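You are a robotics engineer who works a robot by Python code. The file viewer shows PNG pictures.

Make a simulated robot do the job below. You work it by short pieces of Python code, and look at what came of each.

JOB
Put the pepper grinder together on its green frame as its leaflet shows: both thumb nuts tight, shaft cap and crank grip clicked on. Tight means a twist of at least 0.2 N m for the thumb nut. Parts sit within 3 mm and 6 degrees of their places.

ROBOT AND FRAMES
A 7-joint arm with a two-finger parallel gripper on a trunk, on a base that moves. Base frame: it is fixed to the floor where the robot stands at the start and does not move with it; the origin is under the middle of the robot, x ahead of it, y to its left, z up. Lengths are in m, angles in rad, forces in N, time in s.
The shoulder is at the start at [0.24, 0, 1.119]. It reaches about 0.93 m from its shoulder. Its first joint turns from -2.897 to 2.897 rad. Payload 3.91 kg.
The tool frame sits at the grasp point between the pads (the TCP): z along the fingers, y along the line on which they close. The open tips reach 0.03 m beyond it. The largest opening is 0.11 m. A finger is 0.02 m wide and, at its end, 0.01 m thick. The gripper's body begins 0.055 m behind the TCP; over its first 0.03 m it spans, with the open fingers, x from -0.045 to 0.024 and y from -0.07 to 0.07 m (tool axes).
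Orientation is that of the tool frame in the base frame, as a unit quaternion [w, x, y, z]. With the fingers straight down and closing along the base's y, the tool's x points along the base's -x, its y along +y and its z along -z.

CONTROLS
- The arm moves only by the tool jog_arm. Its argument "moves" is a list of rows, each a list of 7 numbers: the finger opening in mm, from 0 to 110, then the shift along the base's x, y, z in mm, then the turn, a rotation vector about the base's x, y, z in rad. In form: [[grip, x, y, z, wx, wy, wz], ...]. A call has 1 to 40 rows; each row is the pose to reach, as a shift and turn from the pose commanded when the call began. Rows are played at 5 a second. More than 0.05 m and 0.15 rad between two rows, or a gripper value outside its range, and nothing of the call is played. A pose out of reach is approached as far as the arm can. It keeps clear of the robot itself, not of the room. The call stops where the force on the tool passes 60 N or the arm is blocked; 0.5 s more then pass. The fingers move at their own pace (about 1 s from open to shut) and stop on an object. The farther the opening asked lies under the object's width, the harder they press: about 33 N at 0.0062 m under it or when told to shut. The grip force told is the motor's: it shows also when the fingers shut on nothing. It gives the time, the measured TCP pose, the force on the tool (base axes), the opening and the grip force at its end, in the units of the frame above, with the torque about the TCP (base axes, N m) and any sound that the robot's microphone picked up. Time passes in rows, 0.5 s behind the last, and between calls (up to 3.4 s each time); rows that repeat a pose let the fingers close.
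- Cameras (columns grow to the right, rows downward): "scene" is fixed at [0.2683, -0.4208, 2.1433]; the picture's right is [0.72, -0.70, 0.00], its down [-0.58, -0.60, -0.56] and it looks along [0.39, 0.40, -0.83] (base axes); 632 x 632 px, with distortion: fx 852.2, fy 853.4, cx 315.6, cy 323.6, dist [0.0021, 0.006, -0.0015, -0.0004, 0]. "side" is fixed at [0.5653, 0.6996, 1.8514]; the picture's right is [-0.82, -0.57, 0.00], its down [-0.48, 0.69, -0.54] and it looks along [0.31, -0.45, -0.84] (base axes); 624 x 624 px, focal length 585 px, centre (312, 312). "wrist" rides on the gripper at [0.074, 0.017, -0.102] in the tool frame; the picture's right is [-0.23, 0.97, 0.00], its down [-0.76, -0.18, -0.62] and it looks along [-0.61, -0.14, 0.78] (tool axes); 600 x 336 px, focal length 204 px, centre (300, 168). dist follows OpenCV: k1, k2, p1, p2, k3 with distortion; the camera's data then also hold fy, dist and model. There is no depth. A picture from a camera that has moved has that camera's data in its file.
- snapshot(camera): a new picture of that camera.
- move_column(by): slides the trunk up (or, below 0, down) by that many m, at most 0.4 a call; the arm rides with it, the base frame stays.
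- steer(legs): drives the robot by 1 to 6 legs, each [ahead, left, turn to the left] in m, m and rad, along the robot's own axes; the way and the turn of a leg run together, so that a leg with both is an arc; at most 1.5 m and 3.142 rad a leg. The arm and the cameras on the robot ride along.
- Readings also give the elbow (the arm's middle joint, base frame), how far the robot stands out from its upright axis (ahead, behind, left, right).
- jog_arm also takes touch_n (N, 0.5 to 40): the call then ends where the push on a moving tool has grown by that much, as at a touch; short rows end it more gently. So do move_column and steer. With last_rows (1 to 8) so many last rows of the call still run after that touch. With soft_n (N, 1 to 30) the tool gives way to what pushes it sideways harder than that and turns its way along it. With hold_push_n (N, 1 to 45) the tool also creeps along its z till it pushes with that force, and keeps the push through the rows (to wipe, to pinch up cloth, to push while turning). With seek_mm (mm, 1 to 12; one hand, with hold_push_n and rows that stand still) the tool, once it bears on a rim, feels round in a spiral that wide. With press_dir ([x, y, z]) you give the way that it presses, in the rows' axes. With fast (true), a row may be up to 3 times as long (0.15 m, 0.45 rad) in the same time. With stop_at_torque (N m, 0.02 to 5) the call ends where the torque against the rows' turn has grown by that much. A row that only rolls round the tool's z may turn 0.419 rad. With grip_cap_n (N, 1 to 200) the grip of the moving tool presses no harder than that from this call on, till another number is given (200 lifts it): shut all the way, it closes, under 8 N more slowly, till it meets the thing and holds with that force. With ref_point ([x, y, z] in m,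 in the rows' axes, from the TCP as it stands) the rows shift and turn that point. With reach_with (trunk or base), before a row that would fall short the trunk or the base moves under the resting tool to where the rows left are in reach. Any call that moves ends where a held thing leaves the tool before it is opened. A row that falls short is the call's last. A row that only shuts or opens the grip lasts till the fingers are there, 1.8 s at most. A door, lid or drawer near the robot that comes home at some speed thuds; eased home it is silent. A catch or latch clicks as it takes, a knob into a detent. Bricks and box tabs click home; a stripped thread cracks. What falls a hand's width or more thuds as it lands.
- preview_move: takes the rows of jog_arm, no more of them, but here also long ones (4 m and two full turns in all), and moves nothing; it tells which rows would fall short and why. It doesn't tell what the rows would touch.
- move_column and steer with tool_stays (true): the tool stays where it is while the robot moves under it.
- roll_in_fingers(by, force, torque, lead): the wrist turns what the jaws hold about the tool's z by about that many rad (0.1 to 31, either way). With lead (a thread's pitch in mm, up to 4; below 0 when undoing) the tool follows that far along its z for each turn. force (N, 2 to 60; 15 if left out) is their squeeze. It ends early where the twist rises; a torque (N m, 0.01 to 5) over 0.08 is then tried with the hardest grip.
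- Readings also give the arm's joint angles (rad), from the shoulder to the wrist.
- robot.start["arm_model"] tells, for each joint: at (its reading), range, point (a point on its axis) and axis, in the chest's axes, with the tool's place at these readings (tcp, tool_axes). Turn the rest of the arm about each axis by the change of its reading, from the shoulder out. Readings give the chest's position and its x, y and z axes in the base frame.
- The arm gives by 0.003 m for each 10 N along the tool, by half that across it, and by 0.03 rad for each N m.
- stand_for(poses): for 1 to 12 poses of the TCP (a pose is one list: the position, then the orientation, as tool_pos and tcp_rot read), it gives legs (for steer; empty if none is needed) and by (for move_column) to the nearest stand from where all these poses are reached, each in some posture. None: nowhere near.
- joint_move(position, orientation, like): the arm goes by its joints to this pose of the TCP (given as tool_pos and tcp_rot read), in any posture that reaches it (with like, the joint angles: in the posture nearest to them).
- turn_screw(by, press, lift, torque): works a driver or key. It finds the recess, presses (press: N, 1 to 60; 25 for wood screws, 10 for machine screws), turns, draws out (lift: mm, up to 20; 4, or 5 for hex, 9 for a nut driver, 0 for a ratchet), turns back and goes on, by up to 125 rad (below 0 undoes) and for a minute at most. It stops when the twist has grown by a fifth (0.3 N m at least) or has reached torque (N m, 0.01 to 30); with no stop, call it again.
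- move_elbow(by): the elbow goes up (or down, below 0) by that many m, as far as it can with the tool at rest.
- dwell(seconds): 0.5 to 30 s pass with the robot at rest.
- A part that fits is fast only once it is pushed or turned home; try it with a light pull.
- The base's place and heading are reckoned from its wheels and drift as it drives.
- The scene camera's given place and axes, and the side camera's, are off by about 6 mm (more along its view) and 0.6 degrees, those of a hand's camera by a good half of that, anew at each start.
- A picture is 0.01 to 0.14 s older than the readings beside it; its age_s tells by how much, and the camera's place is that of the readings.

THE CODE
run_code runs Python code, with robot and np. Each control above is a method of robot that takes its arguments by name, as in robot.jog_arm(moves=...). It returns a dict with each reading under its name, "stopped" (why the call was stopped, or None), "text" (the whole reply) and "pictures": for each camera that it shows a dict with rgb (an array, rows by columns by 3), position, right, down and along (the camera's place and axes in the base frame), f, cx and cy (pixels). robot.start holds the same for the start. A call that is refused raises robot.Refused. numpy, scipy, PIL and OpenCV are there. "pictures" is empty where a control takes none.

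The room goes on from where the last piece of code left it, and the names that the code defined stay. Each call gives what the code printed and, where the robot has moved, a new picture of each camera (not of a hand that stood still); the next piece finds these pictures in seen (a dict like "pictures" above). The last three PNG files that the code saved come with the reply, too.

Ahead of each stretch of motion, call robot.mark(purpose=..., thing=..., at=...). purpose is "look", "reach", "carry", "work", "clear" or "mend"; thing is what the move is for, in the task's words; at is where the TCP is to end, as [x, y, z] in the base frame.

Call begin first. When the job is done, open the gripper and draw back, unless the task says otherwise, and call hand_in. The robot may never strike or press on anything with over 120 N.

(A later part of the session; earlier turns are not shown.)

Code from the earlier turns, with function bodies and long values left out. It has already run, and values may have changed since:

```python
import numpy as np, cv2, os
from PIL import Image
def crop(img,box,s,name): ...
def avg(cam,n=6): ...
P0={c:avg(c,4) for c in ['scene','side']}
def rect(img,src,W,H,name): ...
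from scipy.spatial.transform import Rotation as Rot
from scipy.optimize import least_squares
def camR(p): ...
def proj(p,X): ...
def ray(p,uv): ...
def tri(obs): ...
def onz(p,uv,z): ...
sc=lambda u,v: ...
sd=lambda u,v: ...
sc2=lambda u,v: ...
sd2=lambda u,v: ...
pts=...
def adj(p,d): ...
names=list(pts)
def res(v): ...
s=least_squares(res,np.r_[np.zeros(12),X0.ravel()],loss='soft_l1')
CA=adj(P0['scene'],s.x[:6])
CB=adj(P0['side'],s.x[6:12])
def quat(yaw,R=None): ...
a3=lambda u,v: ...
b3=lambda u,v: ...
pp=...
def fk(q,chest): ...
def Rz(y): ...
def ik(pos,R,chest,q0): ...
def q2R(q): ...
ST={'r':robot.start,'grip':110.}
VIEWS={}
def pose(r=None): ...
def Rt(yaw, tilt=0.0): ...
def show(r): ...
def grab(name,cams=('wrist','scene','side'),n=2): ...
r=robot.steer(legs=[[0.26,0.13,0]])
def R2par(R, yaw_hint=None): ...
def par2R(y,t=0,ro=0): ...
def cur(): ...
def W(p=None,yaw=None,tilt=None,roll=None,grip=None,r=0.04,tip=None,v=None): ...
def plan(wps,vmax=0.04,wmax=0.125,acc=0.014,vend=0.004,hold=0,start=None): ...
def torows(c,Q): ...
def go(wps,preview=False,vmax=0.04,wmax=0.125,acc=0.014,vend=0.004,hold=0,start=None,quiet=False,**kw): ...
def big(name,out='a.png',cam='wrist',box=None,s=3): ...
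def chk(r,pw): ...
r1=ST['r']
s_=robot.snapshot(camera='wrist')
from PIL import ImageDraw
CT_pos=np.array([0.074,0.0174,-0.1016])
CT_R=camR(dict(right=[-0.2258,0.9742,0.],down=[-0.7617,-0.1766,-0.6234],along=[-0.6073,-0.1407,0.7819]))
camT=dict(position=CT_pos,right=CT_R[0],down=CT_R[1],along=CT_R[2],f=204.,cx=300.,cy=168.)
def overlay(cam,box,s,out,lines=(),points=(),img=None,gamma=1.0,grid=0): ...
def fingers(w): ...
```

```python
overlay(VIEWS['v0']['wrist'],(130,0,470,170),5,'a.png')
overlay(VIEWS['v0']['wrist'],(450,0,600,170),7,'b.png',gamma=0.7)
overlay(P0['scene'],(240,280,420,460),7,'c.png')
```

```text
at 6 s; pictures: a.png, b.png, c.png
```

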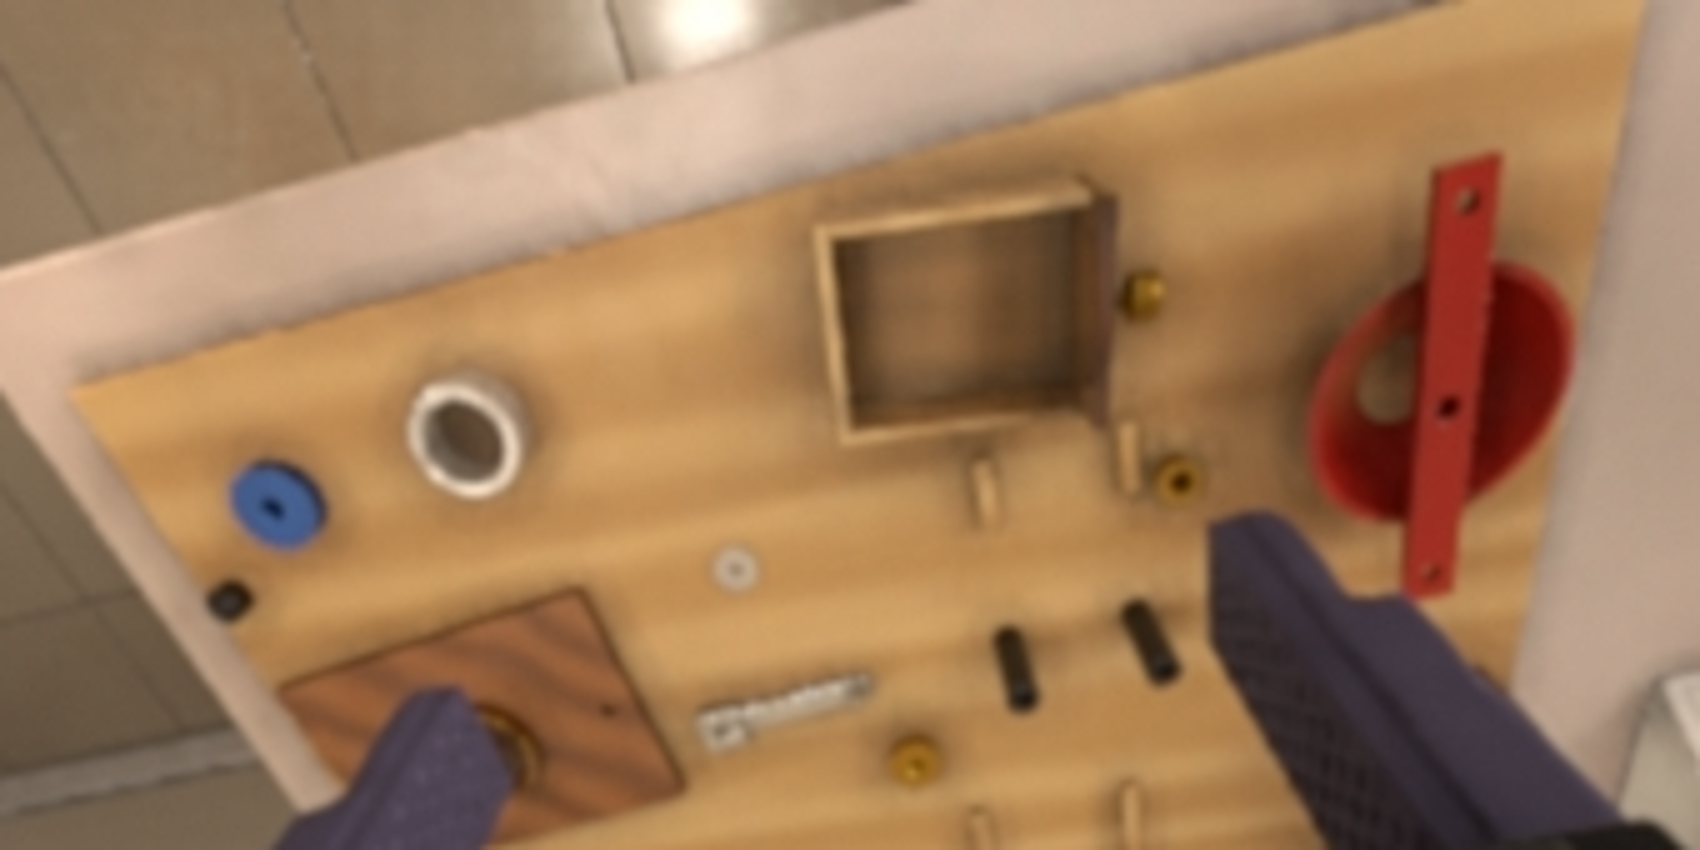

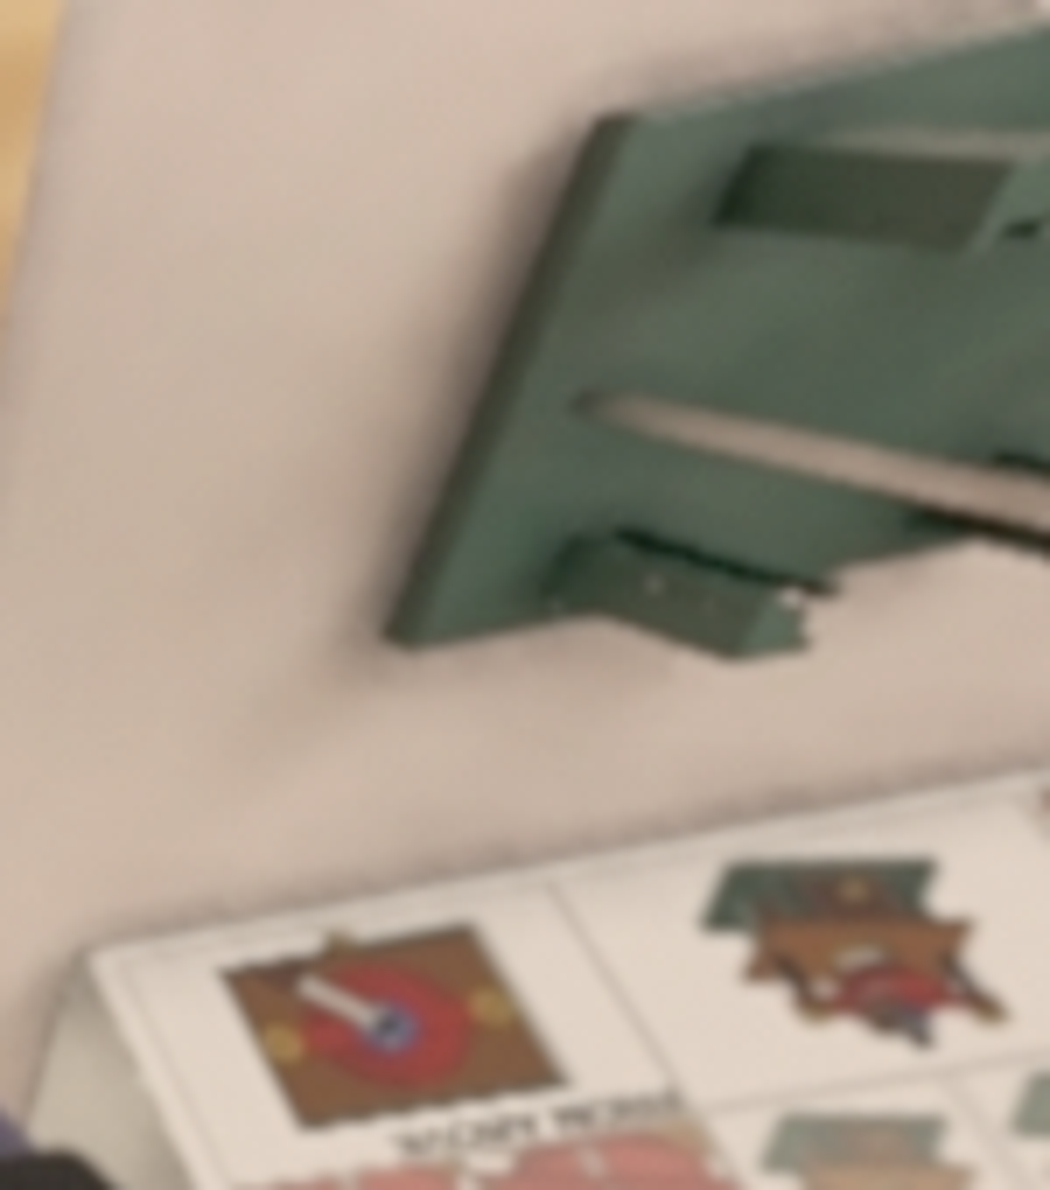

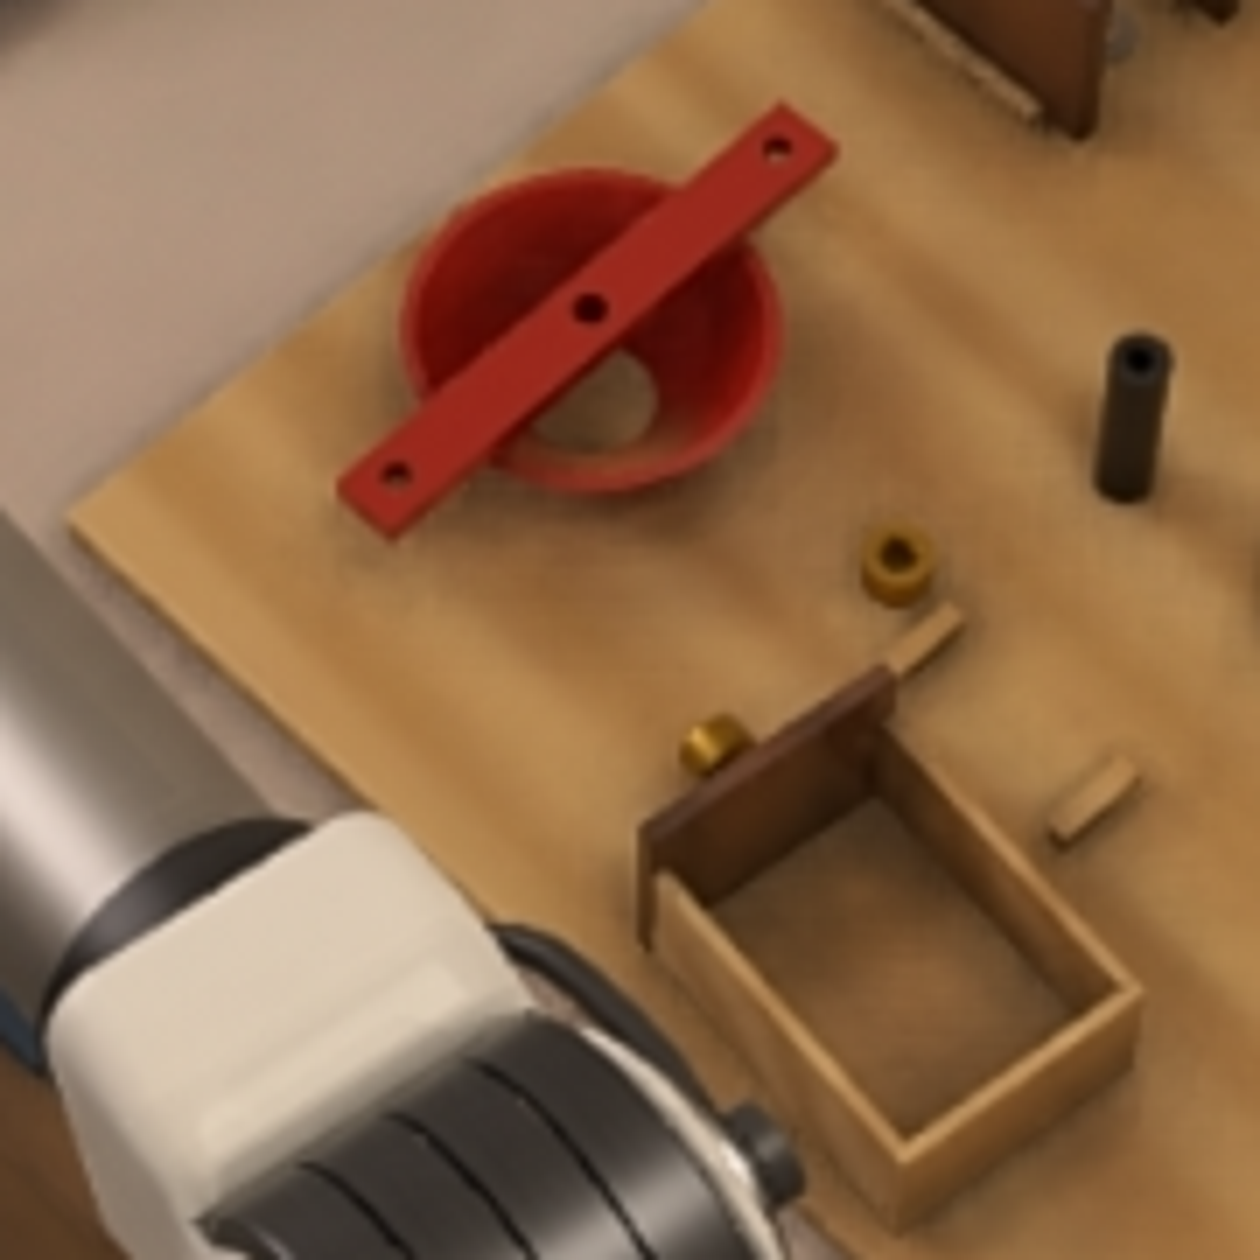

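```python
def toolcam(pw):
    R=camR(pw).T@CT_R; return np.asarray(pw['position'])-R@CT_pos,R
OBS=[] # (view,cam,name,u,v,sigma)
def addobs(view,cam,org,s,d,sig=0.4):
    for k,(u,v) in d.items(): OBS.append((view,cam,k,org[0]+u/s,org[1]+v/s,sig))
VIEWS['s']={'scene':P0['scene'],'side':P0['side']}
for k,(a,b) in list(pts.items())+list(pp.items()):
    sg=0.9 if k in('grip','knob','cap','crankpin','shafttop','rodLb','rodRb','fFL','fFR','fBR','board_c') or k.startswith('post') else 0.4
    OBS.append(('s','scene',k,*a,sg));OBS.append(('s','side',k,*b,sg))
addobs('s','scene',(240,280),7,dict(dr_a=(1141,990),dr_b=(903,1163),board_d=(66,519)))
addobs('s','side',(200,110),4,dict(dr_a=(902,591),dr_b=(1013,663),board_d=(737,1126)))
addobs('v0','wrist',(130,0),5,dict(blue=(274,508),ring=(465,440),washer1=(736,569),deckh1=(610,710),crankhole=(727,732),nutA=(916,763),sp1=(1166,670),sp2=(1022,700),bush=(1181,482),hop1=(1430,572),hopc=(1448,406),hop2=(1467,200),dr_a=(843,445),dr_b=(815,228),board_c=(72,390)))
addobs('v0','wrist',(450,0),7,dict(fFR=(636,116),fBR=(412,647)),0.9)
addobs('v1','wrist',(60,0),4,dict(hop1=(1254,245),hopc=(1523,179),hop2=(1816,103),washer2=(863,249),p1L=(989,494),p1R=(929,186),p2R=(717,243),p3R=(518,291),p3L=(655,560),board_d=(1792,303)))
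FOBS=[([0.01,0.018,0.03],(318.5,115.9)),([-0.01,-0.018,0.03],(275.4,147.9)),([0.01,-0.018,0.03],(268.1,126.5)),([0.01,0.055,0.03],(372,105)),([-0.01,0.055,0.03],(372.6,129)),([0.01,-0.055,0.03],(221.6,137.6)),([-0.01,-0.055,0.03],(232.6,157))]
# finger corners seen by fixed cameras: (view,cam,tool point,uv)
GOBS=[('v1','scene',[0.01,-0.018,0.03],(345+622/12,180+600/12)),('v1','scene',[-0.01,-0.018,0.03],(345+522/12,180+528/12))]
PT={k:x for k,x in zip(names,s.x[12:].reshape(-1,3))}
for k,(a,b) in pp.items(): PT[k]=tri([(CA,a),(CB,b)])[0]
PT.update(dr_a=np.array([.82,-.03,.89]),dr_b=np.array([.75,-.03,.89]),board_d=np.array([.72,.25,.85]),washer2=np.array([1.02,.145,.851]))
LEVEL=[['nutA','nutB'],['sp1','sp2'],['hopc','hop1','hop2'],['deckh1','deckh2'],['rodL','rodR'],['fFL','fFR','fBR'],['washer1','washer2'],['board_c','board_d'],['p1L','p1R','p2L','p2R','p3L','p3R'],['dr_a','dr_b']]
CAL=dict(scene=s.x[:6].copy(),side=s.x[6:12].copy(),wrist=np.zeros(6),dv={})
def wcam(p,R,d=None):
    c=adj(camT,CAL['wrist'] if d is None else d); Rc=camR(c)@R.T
    return dict(position=p+R@c['position'],right=Rc[0],down=Rc[1],along=Rc[2],f=204.,cx=300.,cy=168.)
def vpose(view,d=None):
    p,R=toolcam(VIEWS[view]['wrist']); d=CAL['dv'].get(view,np.zeros(6)) if d is None else d
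    return p+d[:3],Rot.from_rotvec(d[3:]).as_matrix()@R
def cam(view,c='wrist'):
    q=wcam(*vpose(view)) if c=='wrist' else adj(P0[c],CAL[c])
    q['rgb']=VIEWS[view][c]['rgb']; return q
EXTRA=[]
def BA(verbose=True):
    nm=sorted({o[2] for o in OBS}); ix={k:i for i,k in enumerate(nm)}
    vw=sorted({o[0] for o in OBS if o[1]=='wrist'}|{g[0] for g in GOBS}); 
    grp={}
    for o in OBS: grp.setdefault((o[0] if o[1]=='wrist' else 's',o[1]),[]).append(o)
    grp={k:(np.array([ix[o[2]] for o in g]),np.array([o[3:5] for o in g]),np.array([o[5] for o in g])[:,None],g) for k,g in grp.items()}
    n0=18+6*len(vw)
    def res(v,dbg=False):
        C={'scene':adj(P0['scene'],v[:6]),'side':adj(P0['side'],v[6:12])};X=v[n0:].reshape(-1,3)
        TP={k:vpose(k,v[18+6*i:24+6*i]) for i,k in enumerate(vw)}
        r=[v[:3]/.006,v[3:6]/.008,v[6:9]/.006,v[9:12]/.008,v[12:15]/.003,v[15:18]/.005,(v[18:n0].reshape(-1,6)/np.array([.0005]*3+[.0012]*3)).ravel()]
        for (vn,c),(I,uv,sg,g) in grp.items():
            e=proj(C[c] if c!='wrist' else wcam(*TP[vn],v[12:18]),X[I])-uv; r.append((e/sg).ravel())
            if dbg: print(vn,c,'rms',np.sqrt((e**2).mean()).round(2),[(o[2],a.round(1).tolist()) for o,a in zip(g,e) if np.abs(a).max()>0.9])
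        e=proj(adj(camT,v[12:18]),np.array([f[0] for f in FOBS]))-np.array([f[1] for f in FOBS]); r.append(e.ravel()/0.6)
        if dbg: print('fing',e.round(1).tolist())
        for vn,c,pt,uv in GOBS:
            e=proj(C[c],TP[vn][0]+TP[vn][1]@np.array(pt))[0]-uv; r.append(e/0.7)
            if dbg: print('g',vn,c,e.round(1))
        for g in LEVEL:
            z=X[[ix[k] for k in g],2]; r.append((z-z.mean())/0.0004)
        for f in EXTRA: r.append(np.atleast_1d(f({k:X[i] for k,i in ix.items()})))
        return np.concatenate(r)
    v0=np.r_[CAL['scene'],CAL['side'],CAL['wrist'],np.concatenate([CAL['dv'].get(k,np.zeros(6)) for k in vw]),np.concatenate([PT[k] for k in nm])]
    s=least_squares(res,v0,loss='soft_l1',x_scale=0.001,max_nfev=40); v=s.x
    CAL['scene'],CAL['side'],CAL['wrist']=v[:6],v[6:12],v[12:18]
    for i,k in enumerate(vw): CAL['dv'][k]=v[18+6*i:24+6*i]
    for k in nm: PT[k]=v[n0:].reshape(-1,3)[ix[k]]
    if verbose:
        res(v,True); sd_=np.sqrt(np.diag(np.linalg.pinv(s.jac.T@s.jac)))
        print('scene',v[:6],'side',v[6:12]);print('wrist',v[12:18],'+-',sd_[12:18]); print({k:(d*1000).round(1).tolist() for k,d in CAL['dv'].items()})
BA()
for k in PT: print(k,PT[k],end='; ')
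print(vpose('v1'))
```

```text
s scene rms 0.21 []
s side rms 0.24 [('dr_a', [-1.0, -0.2])]
v0 wrist rms 0.27 [('crankhole', [-1.0, -0.4])]
v1 wrist rms 0.12 []
fing [[-0.8, -0.1], [1.3, 1.0], [0.5, -0.3], [-0.0, -0.8], [-0.4, 1.2], [-0.2, -1.3], [0.2, 0.5]]
g v1 scene [-0.  -0.3]
g v1 scene [-0.3 -0.7]
scene [-0.0005 -0.0008 -0.0046 -0.0056  0.0136  0.0085] side [-0.0007 -0.001  -0.002  -0.0012  0.0034 -0.0003]
wrist [-0.0022  0.0018 -0.0025 -0.0009 -0.0017 -0.0029] +- [0.0006 0.0005 0.0006 0.0024 0.0031 0.0028]
{'v0': [-0.0, 0.1, 0.3, 0.3, -0.1, -0.2], 'v1': [0.0, -0.1, -0.2, -0.2, -0.2, 0.2]}
deckh1 [ 0.9082 -0.2018  0.8562]; deckh2 [ 0.921  -0.3379  0.8562]; deckc [ 0.9139 -0.2696  0.8659]; blue [ 0.7807 -0.3038  0.858 ]; cap [ 0.8169 -0.3507  0.8569]; ring [ 0.7712 -0.2077  0.868 ]; washer1 [ 0.8558 -0.1216  0.8473]; crankhole [ 0.9315 -0.1512  0.8571]; crankpin [ 0.9256 -0.0811  0.8634]; nutA [ 0.9723 -0.0609  0.8599]; nutB [1.1161 0.0032 0.86  ]; grip [ 1.1124 -0.0864  0.879 ]; shafttop [ 1.0892 -0.1403  0.9595]; sp1 [0.9187 0.055  0.9038]; sp2 [ 0.9191 -0.0057  0.9038]; bush [0.8566 0.0743 0.8581]; hopc [0.8377 0.1658 0.8879]; hop1 [0.9059 0.1677 0.8877]; hop2 [0.7698 0.1634 0.8878]; knob [0.776  0.0596 0.8778]; board_c [ 0.7216 -0.3664  0.844 ]; rodL [0.8564 0.5269 0.9971]; rodR [0.8538 0.3903 0.997 ]; rodLb [0.8573 0.5276 0.85  ]; rodRb [0.8547 0.3914 0.8504]; fFL [0.7893 0.545  0.8471]; fFR [0.7878 0.376  0.8471]; fBR [0.9214 0.3739 0.8471]; p1L [0.9887 0.2165 0.9059]; p1R [0.9886 0.1336 0.9059]; p2L [1.0429 0.2167 0.906 ]; p2R [1.0438 0.1347 0.906 ]; p3L [1.0985 0.2174 0.9059]; p3R [1.0989 0.1347 0.9058]; postFL [0.8073 0.509  0.9079]; postFR [0.8062 0.4123 0.9099]; postBL [0.9062 0.5067 0.9099]; postBR [0.9055 0.4096 0.9092]; dr_a [ 0.8002 -0.0587  0.8849];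 dr_b [ 0.7289 -0.0512  0.8848]; board_d [0.7175 0.2332 0.8441]; washer2 [1.0165 0.1537 0.8473]; (array([0.9927, 0.1762, 1.0301]), array([[ 0.0196, -0.9998,  0.0008],
       [-0.9998, -0.0196,  0.0001],
       [-0.0001, -0.0008, -1.    ]]))
at 6 s; pictures: none, as the robot has not moved
```

```python
LOG=[]
def campose():
    pw=robot.snapshot(camera='wrist')['pictures']['wrist']; return toolcam(pw)
def cur():
    p,R=campose(); y,t,ro=R2par(R,ST['yaw']); ST['yaw']=y
    return np.r_[p,y,t,ro,ST['grip']]
def go(wps,preview=False,vmax=0.04,wmax=0.125,acc=0.014,vend=0.004,hold=0,start=None,quiet=False,**kw):
    c,Q=plan(wps,vmax,wmax,acc,vend,hold,start); rows=torows(c,Q)
    if preview:
        print(len(rows),'rows',robot.preview_move(moves=rows)['text']); return
    r=robot.jog_arm(moves=rows,**kw); ST['r']=r; ST['grip']=rows[-1][0]; ST['yaw']=Q[-1][3]; ST['aim']=Q[-1]
    e=cur(); LOG.append((c,Q[-1],e,np.array(r['tool_pos']),r['stopped']))
    if not quiet:
        show(r); print('    campose',e[:6],'err mm',((e[:3]-Q[-1][:3])*1000).round(2),'deg',(e[3:6]-Q[-1][3:6]).round(2),'reading-cam',((np.array(r['tool_pos'])-e[:3])*1000).round(1),len(rows),'rows')
    return r
go([W([0.9887,0.175,0.97],yaw=90.3,grip=24),W([0.9887,0.175,0.920])],vmax=0.03)
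v=grab('v2')
def box_lines(c,size,yaw=0,R=None):
    R=Rz(np.radians(yaw)) if R is None else R; h=np.array(size)/2
    P=lambda *s:np.array(c)+R@(h*np.array(s))
    L=[[P(1,1,z),P(1,-1,z),P(-1,-1,z),P(-1,1,z),P(1,1,z)] for z in (1,-1)]
    L+=[[P(a,b,1),P(a,b,-1)] for a in(1,-1) for b in (1,-1)]; return L
overlay(cam('v2'),(100,0,500,220),4,'a.png',sum([box_lines([x,0.1753,0.8755],[0.006,0.083,0.061]) for x in (0.9887,1.0433,1.0987)],[]),[PT['washer2'],PT['hop1']],gamma=0.7)
```

```text
t 7.9 stop None | tcp [0.989  0.1754 0.9206] tip [0.989  0.1754 0.8906] yaw 90.24 z [-0.0014 -0.0014 -1.    ] 
   F [-0.3, -0.3, -0.7] T [-0.02, 0.02, 0.01] w 0.0242 gf 0.1 q [-1.014, 1.726, 1.669, 1.852, 1.449, 1.436, 0.744]
    ["joints allow a turn about the tool's z of: [2.269, -3.84]"]
    campose [ 0.9882  0.1755  0.9203 90.0208 -0.1498 -0.0718] err mm [-0.45  0.47  0.27] deg [-0.28 -0.14 -0.1 ] reading-cam [ 0.8 -0.1  0.3] 6 rows
at 8 s; pictures: scene, wrist, side, a.png
```

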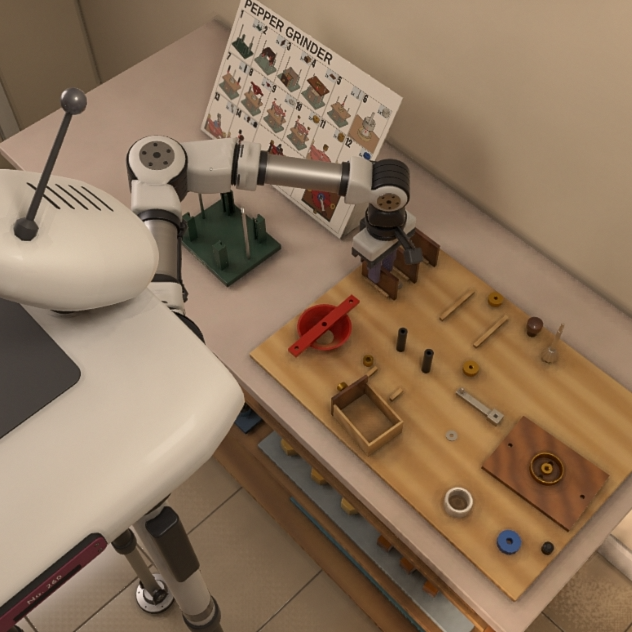

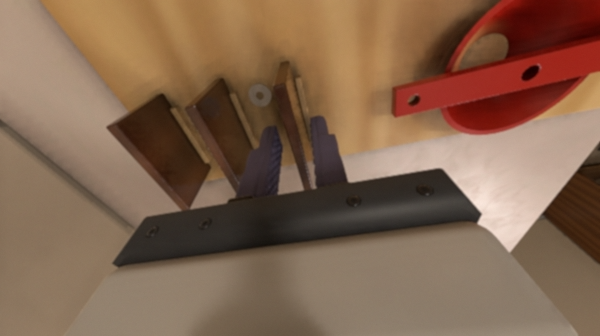

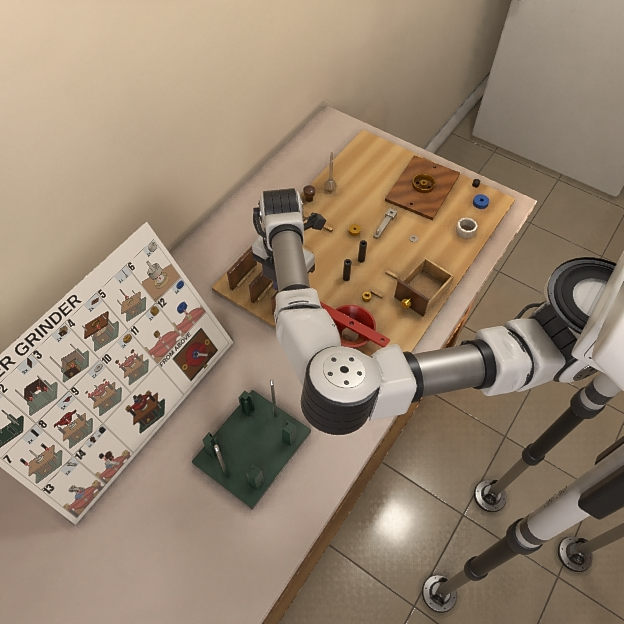

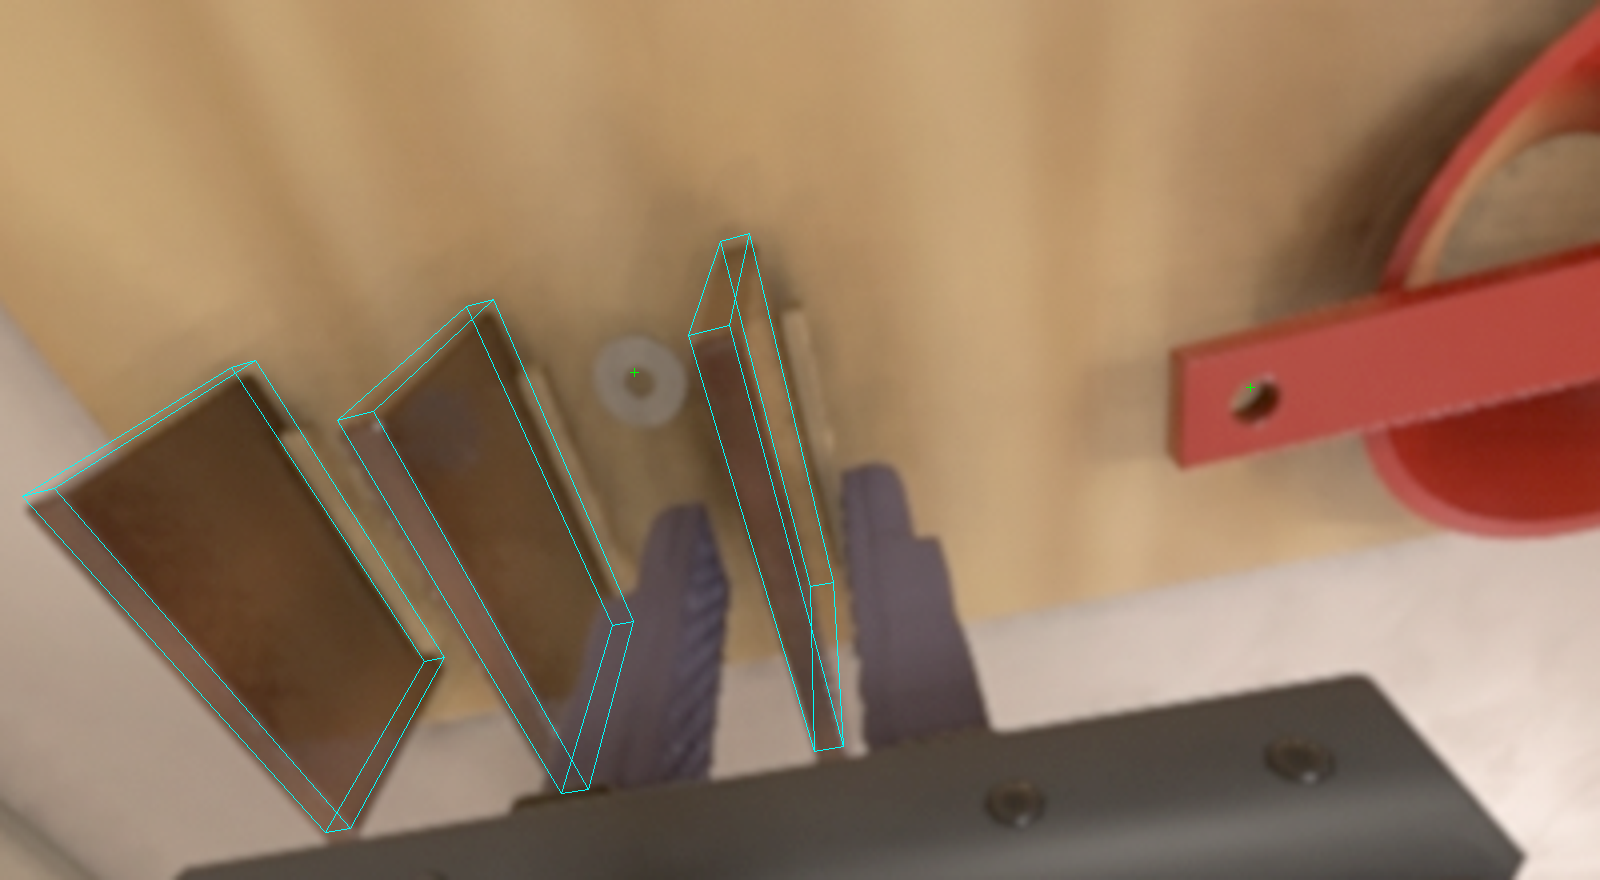

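```python
def meanpose(a,b):
    return (a[0]+b[0])/2, Rot.from_rotvec(Rot.from_matrix(b[1]@a[1].T).as_rotvec()/2).as_matrix()@a[1]
def vpose(view,d=None):
    V=VIEWS[view]
    if 'mp' not in V: V['mp']=meanpose(toolcam(V['wrist']),V['pose'])
    p,R=V['mp']; d=CAL['dv'].get(view,np.zeros(6)) if d is None else d
    return p+d[:3],Rot.from_rotvec(d[3:]).as_matrix()@R
addobs('v2','wrist',(100,0),4,dict(washer2=(640,382),hop1=(1256,401),p1R=(711,340),p2R=(359,428),p3R=(42,503),p3L=(345,842)))
addobs('v2','wrist',(0,0),1,dict(hopc=(531.3,73.0)),0.7)
BA()
for k in ['p1L','p1R','p2L','p2R','p3L','p3R','washer2','rodL','rodR','board_d']: print(k,PT[k],end='; ')
print(vpose('v2'))
def meas():
    p,R=meanpose(campose(),pose()); y,t,ro=R2par(R,ST['yaw']); return np.r_[p,y,t,ro]
p_,R_=vpose('v2'); ST['est']=np.r_[p_,R2par(R_,90)]
def cur(): return np.r_[ST['est'],ST['grip']]
def after(r,aim=None,quiet=False,n=0,gain=(0.35,0.25)):
    ST['r']=r
    if aim is not None: ST['yaw']=aim[3]
    m=meas(); 
    if aim is None or r['stopped'] or np.abs(m[:3]-aim[:3]).max()>0.003 or np.abs(m[3:6]-aim[3:6]).max()>1: ST['est']=m.copy()
    else: ST['est']=aim[:6]+(m-aim[:6])*np.repeat(gain,3)
    ST['yaw']=m[3]
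    if not quiet:
        show(r); print('    meas',m,'' if aim is None else ('err mm %s deg %s'%(((m[:3]-aim[:3])*1000).round(2),(m[3:6]-aim[3:6]).round(2))),'rd-m',((np.array(r['tool_pos'])-m[:3])*1000).round(1),n,'rows')
    LOG.append((aim,m,np.array(r['tool_pos']),r['stopped']))
    return r
def go(wps,preview=False,vmax=0.04,wmax=0.125,acc=0.014,vend=0.004,hold=0,start=None,quiet=False,gain=(0.35,0.25),**kw):
    c,Q=plan(wps,vmax,wmax,acc,vend,hold,start); rows=torows(c,Q)
    if preview:
        print(len(rows),'rows',robot.preview_move(moves=rows)['text']); return
    r=robot.jog_arm(moves=rows,**kw); ST['grip']=rows[-1][0]; ST['aim']=Q[-1]
    return after(r,Q[-1],quiet,len(rows),gain)
def grip(g,n=1,**kw):
    r=robot.jog_arm(moves=[[g,0,0,0,0,0,0]]*n,**kw); ST['grip']=g; return after(r,cur())
grip(0)
v=grab('v3')
```

```text
s scene rms 0.22 [('board_c', [-1.0, -0.1])]
s side rms 0.24 [('dr_a', [-0.9, -0.2])]
v0 wrist rms 0.28 [('crankhole', [-1.0, -0.4])]
v1 wrist rms 0.28 []
v2 wrist rms 0.25 []
fing [[-0.8, -0.1], [1.3, 1.0], [0.5, -0.2], [-0.2, -0.6], [-0.6, 1.3], [-0.2, -1.3], [0.1, 0.5]]
g v1 scene [-0.1 -0.3]
g v1 scene [-0.3 -0.7]
scene [ 0.0015 -0.0007 -0.0057 -0.0049  0.0138  0.0096] side [ 0.0002 -0.0015 -0.002  -0.0011  0.0043  0.0006]
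wrist [-0.002   0.0017 -0.0026 -0.0017 -0.0022 -0.0042] +- [0.0005 0.0005 0.0006 0.0022 0.0028 0.0028]
{'v0': [0.0, 0.4, 0.5, 0.6, -0.3, -0.1], 'v1': [0.0, -0.3, 0.1, -0.1, 0.1, -0.2], 'v2': [-0.1, -0.0, -0.7, -0.2, -0.5, 0.5]}
p1L [0.9885 0.2173 0.9071]; p1R [0.9889 0.1346 0.9071]; p2L [1.0426 0.2175 0.9072]; p2R [1.0434 0.1354 0.9071]; p3L [1.0977 0.2187 0.9072]; p3R [1.0985 0.1354 0.907 ]; washer2 [1.0159 0.155  0.8489]; rodL [0.8561 0.527  0.9984]; rodR [0.8537 0.3906 0.9983]; board_d [0.7176 0.2336 0.8457]; (array([0.9886, 0.1754, 0.9197]), array([[ 0.0028, -1.    , -0.0009],
       [-1.    , -0.0028,  0.0004],
       [-0.0004,  0.0009, -1.    ]]))
t 8.7 stop None | tcp [0.9889 0.1755 0.9206] tip [0.9889 0.1755 0.8906] yaw 90.24 z [-0.0014 -0.0014 -1.    ] 
   F [-0.4, 0.6, 1.3] T [0.0, 0.02, -0.02] w 0.0069 gf 32.8 q [-1.014, 1.726, 1.669, 1.852, 1.449, 1.436, 0.744]
    ['mean force: [-0.15, -0.01, 0.04]', "joints allow a turn about the tool's z of: [2.269, -3.84]"]
    meas [ 0.9885  0.1755  0.9204 90.1305 -0.0361 -0.0727] err mm [-0.04  0.07  0.66] deg [-0.03 -0.02 -0.02] rd-m [0.4 0.  0.2] 0 rows
at 9 s; pictures: scene, wrist, side
```

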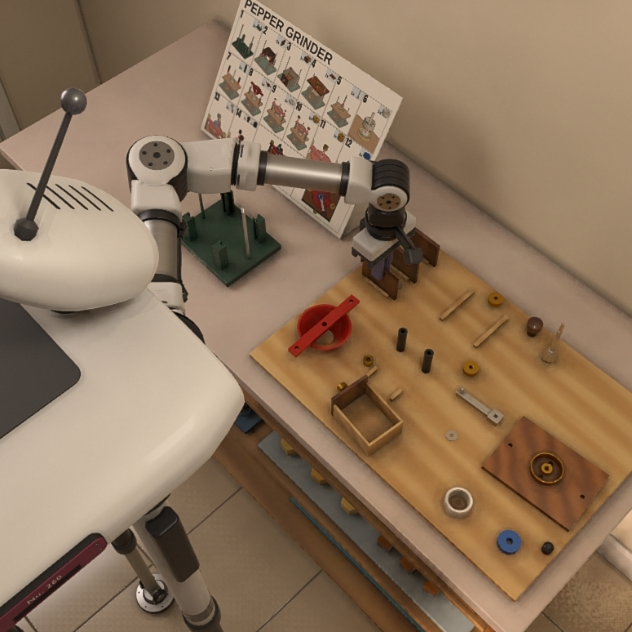

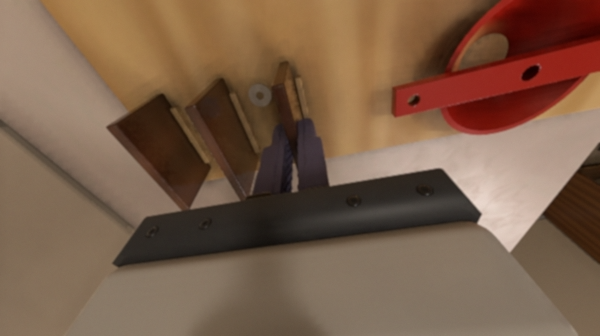

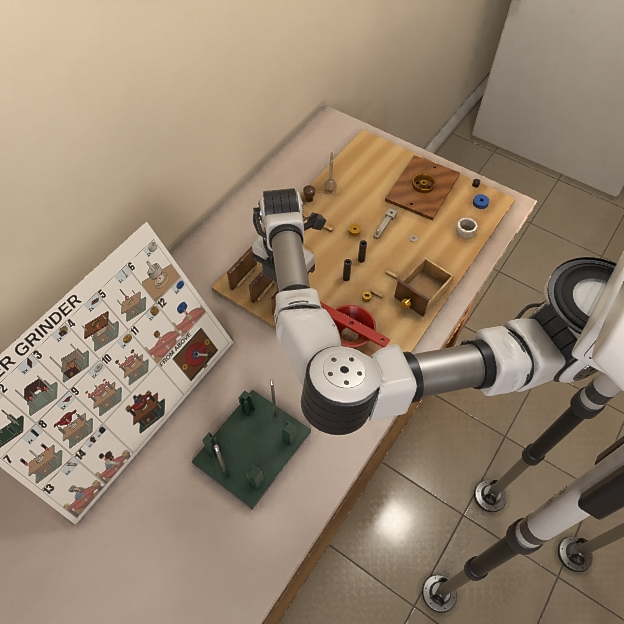

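```python
robot.mark(purpose='carry',thing='back wall panel',at=[0.902,0.458,0.925])
go([W([0.9886,0.1755,1.02],r=0.06),W([0.92,0.33,1.04],r=0.06),W([0.902,0.458,1.03],yaw=89.0,tilt=0,roll=0)])
v=grab('v4')
overlay(cam('v4'),(200,0,440,200),7,'a.png',gamma=0.6)
```

```text
t 11.8 stop None | tcp [0.901  0.4588 1.0303] tip [0.901  0.4587 1.0003] yaw 89.19 z [ 0.0014 -0.0043 -1.    ] 
   F [-0.1, -0.3, 0.2] T [-0.05, -0.02, 0.02] w 0.0069 gf 32.7 q [-1.553, 1.78, 1.457, 1.686, 1.346, 1.655, 1.431]
    ["joints allow a turn about the tool's z of: [1.571, -2.269]"]
    meas [ 0.9018  0.4583  1.0307 89.0906  0.2459  0.0943] err mm [-0.21  0.27  0.66] deg [0.09 0.25 0.09] rd-m [-0.8  0.5 -0.4] 13 rows
at 12 s; pictures: scene, wrist, side, a.png
```

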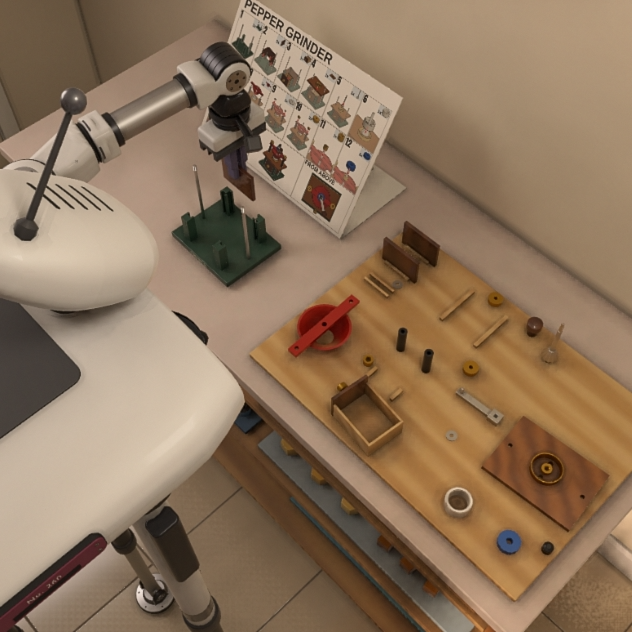

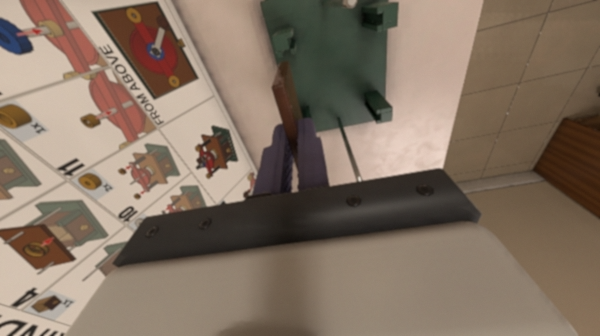

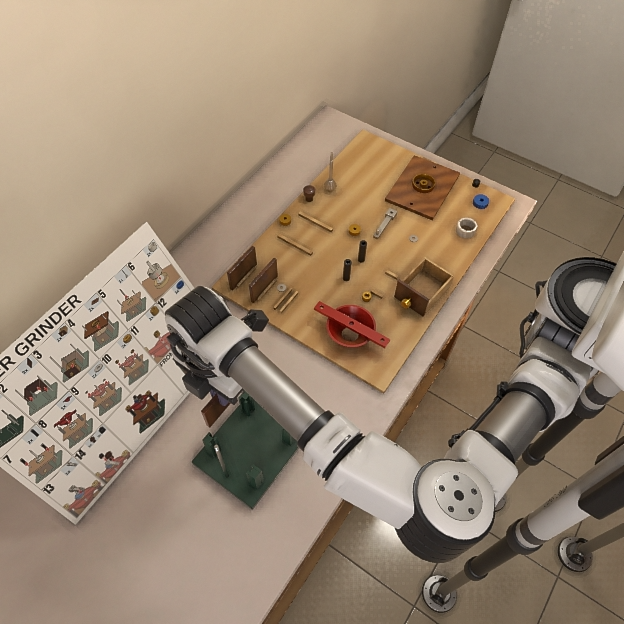

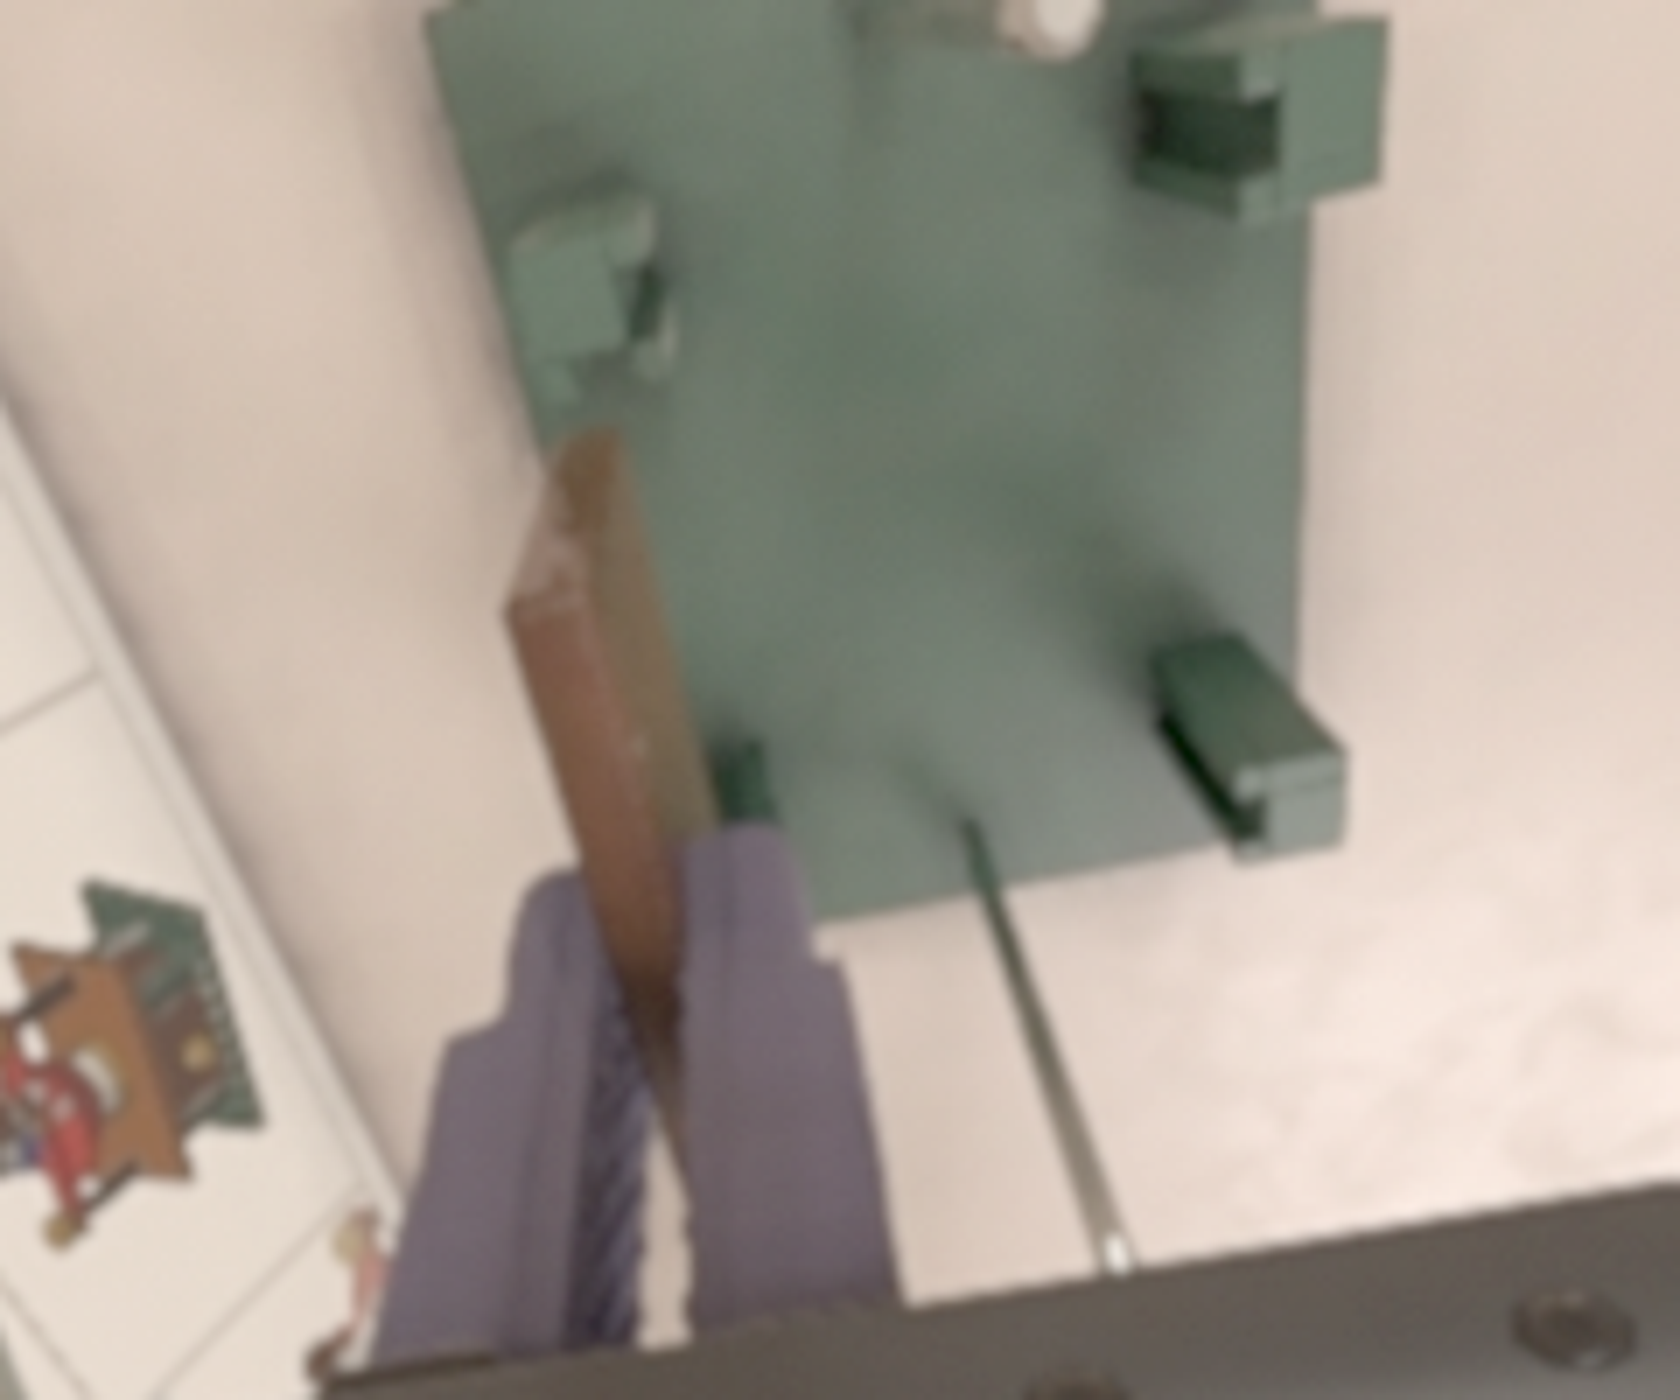

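```python
def ortho(c,ctr,half,z,ppm=10,out='a.png',gamma=0.7,yaw=0,grid=0.01,lines=(),stretch=False):
    # top view: right = -y, up = +x (in frame turned by yaw)
    hx,hy=half if np.ndim(half) else (half,half)
    nx,ny=int(2*hx*1000*ppm),int(2*hy*1000*ppm)
    U,Vv=np.meshgrid(np.arange(ny)+.5,np.arange(nx)+.5)
    Ry=Rz(np.radians(yaw))
    L=np.stack([hx-Vv.ravel()/ppm/1000,hy-U.ravel()/ppm/1000,np.zeros(U.size)],1)@Ry.T+[ctr[0],ctr[1],z]
    uv=proj(c,L).astype(np.float32)-0.5
    im=cv2.remap(c['rgb'],uv[:,0].reshape(nx,ny),uv[:,1].reshape(nx,ny),cv2.INTER_CUBIC).astype(float)
    if stretch:
        a,b=np.percentile(im,0.5),np.percentile(im,stretch); im=np.clip((im-a)/(b-a),0,1)*255
    I=Image.fromarray((255*(im/255.)**gamma).astype(np.uint8)); d=ImageDraw.Draw(I)
    if grid:
        for a in np.arange(-int(hx/grid),int(hx/grid)+1)*grid:
            for b in np.arange(-int(hy/grid),int(hy/grid)+1)*grid:
                u,v=(hy-b)*1000*ppm,(hx-a)*1000*ppm; d.line([(u-2,v),(u+2,v)],fill=(255,255,0));d.line([(u,v-2),(u,v+2)],fill=(255,255,0))
            d.text((2,(hx-a)*1000*ppm),'%d'%round(a*1000),fill=(255,0,0))
        for b in np.arange(-int(hy/grid),int(hy/grid)+1)*grid: d.text(((hy-b)*1000*ppm,2),'%d'%round(b*1000),fill=(255,0,0))
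    for Ln in lines:
        q=(np.array(Ln)[:,:2]-np.array(ctr[:2]))@Ry[:2,:2]; d.line([((hy-b)*1000*ppm,(hx-a)*1000*ppm) for a,b in q],fill=(0,255,255))
    if out: I.save(out)
    return I
FC=np.array([0.8549,0.4588]); FY=-1.0
ortho(cam('v4'),FC,(0.07,0.075),0.9105,9,'a.png',yaw=FY,stretch=70,gamma=0.9)
# leaflet plane
LB=np.array([1.0253,0.3124,0.8465])+[-.004,-.001,-.008]; LL=np.array([1.0181,0.7316,0.8465])+[-.004,-.001,-.008]; LT=np.array([1.173,0.3139,1.1087])+[-.004,-.001,-.008]
def leaf(c,out,Wd=1680,H=1200):
    U,Vv=np.meshgrid((np.arange(Wd)+.5)/Wd,(np.arange(H)+.5)/H)
    X=LB+(1-U.ravel())[:,None]*(LL-LB)+(1-Vv.ravel())[:,None]*(LT-LB)
    uv=proj(c,X).astype(np.float32)-.5
    Image.fromarray(cv2.remap(c['rgb'],uv[:,0].reshape(H,Wd),uv[:,1].reshape(H,Wd),cv2.INTER_CUBIC)).save(out)
leaf(cam('v4'),'b.png')
```

```text
at 12 s; pictures: a.png, b.png
```

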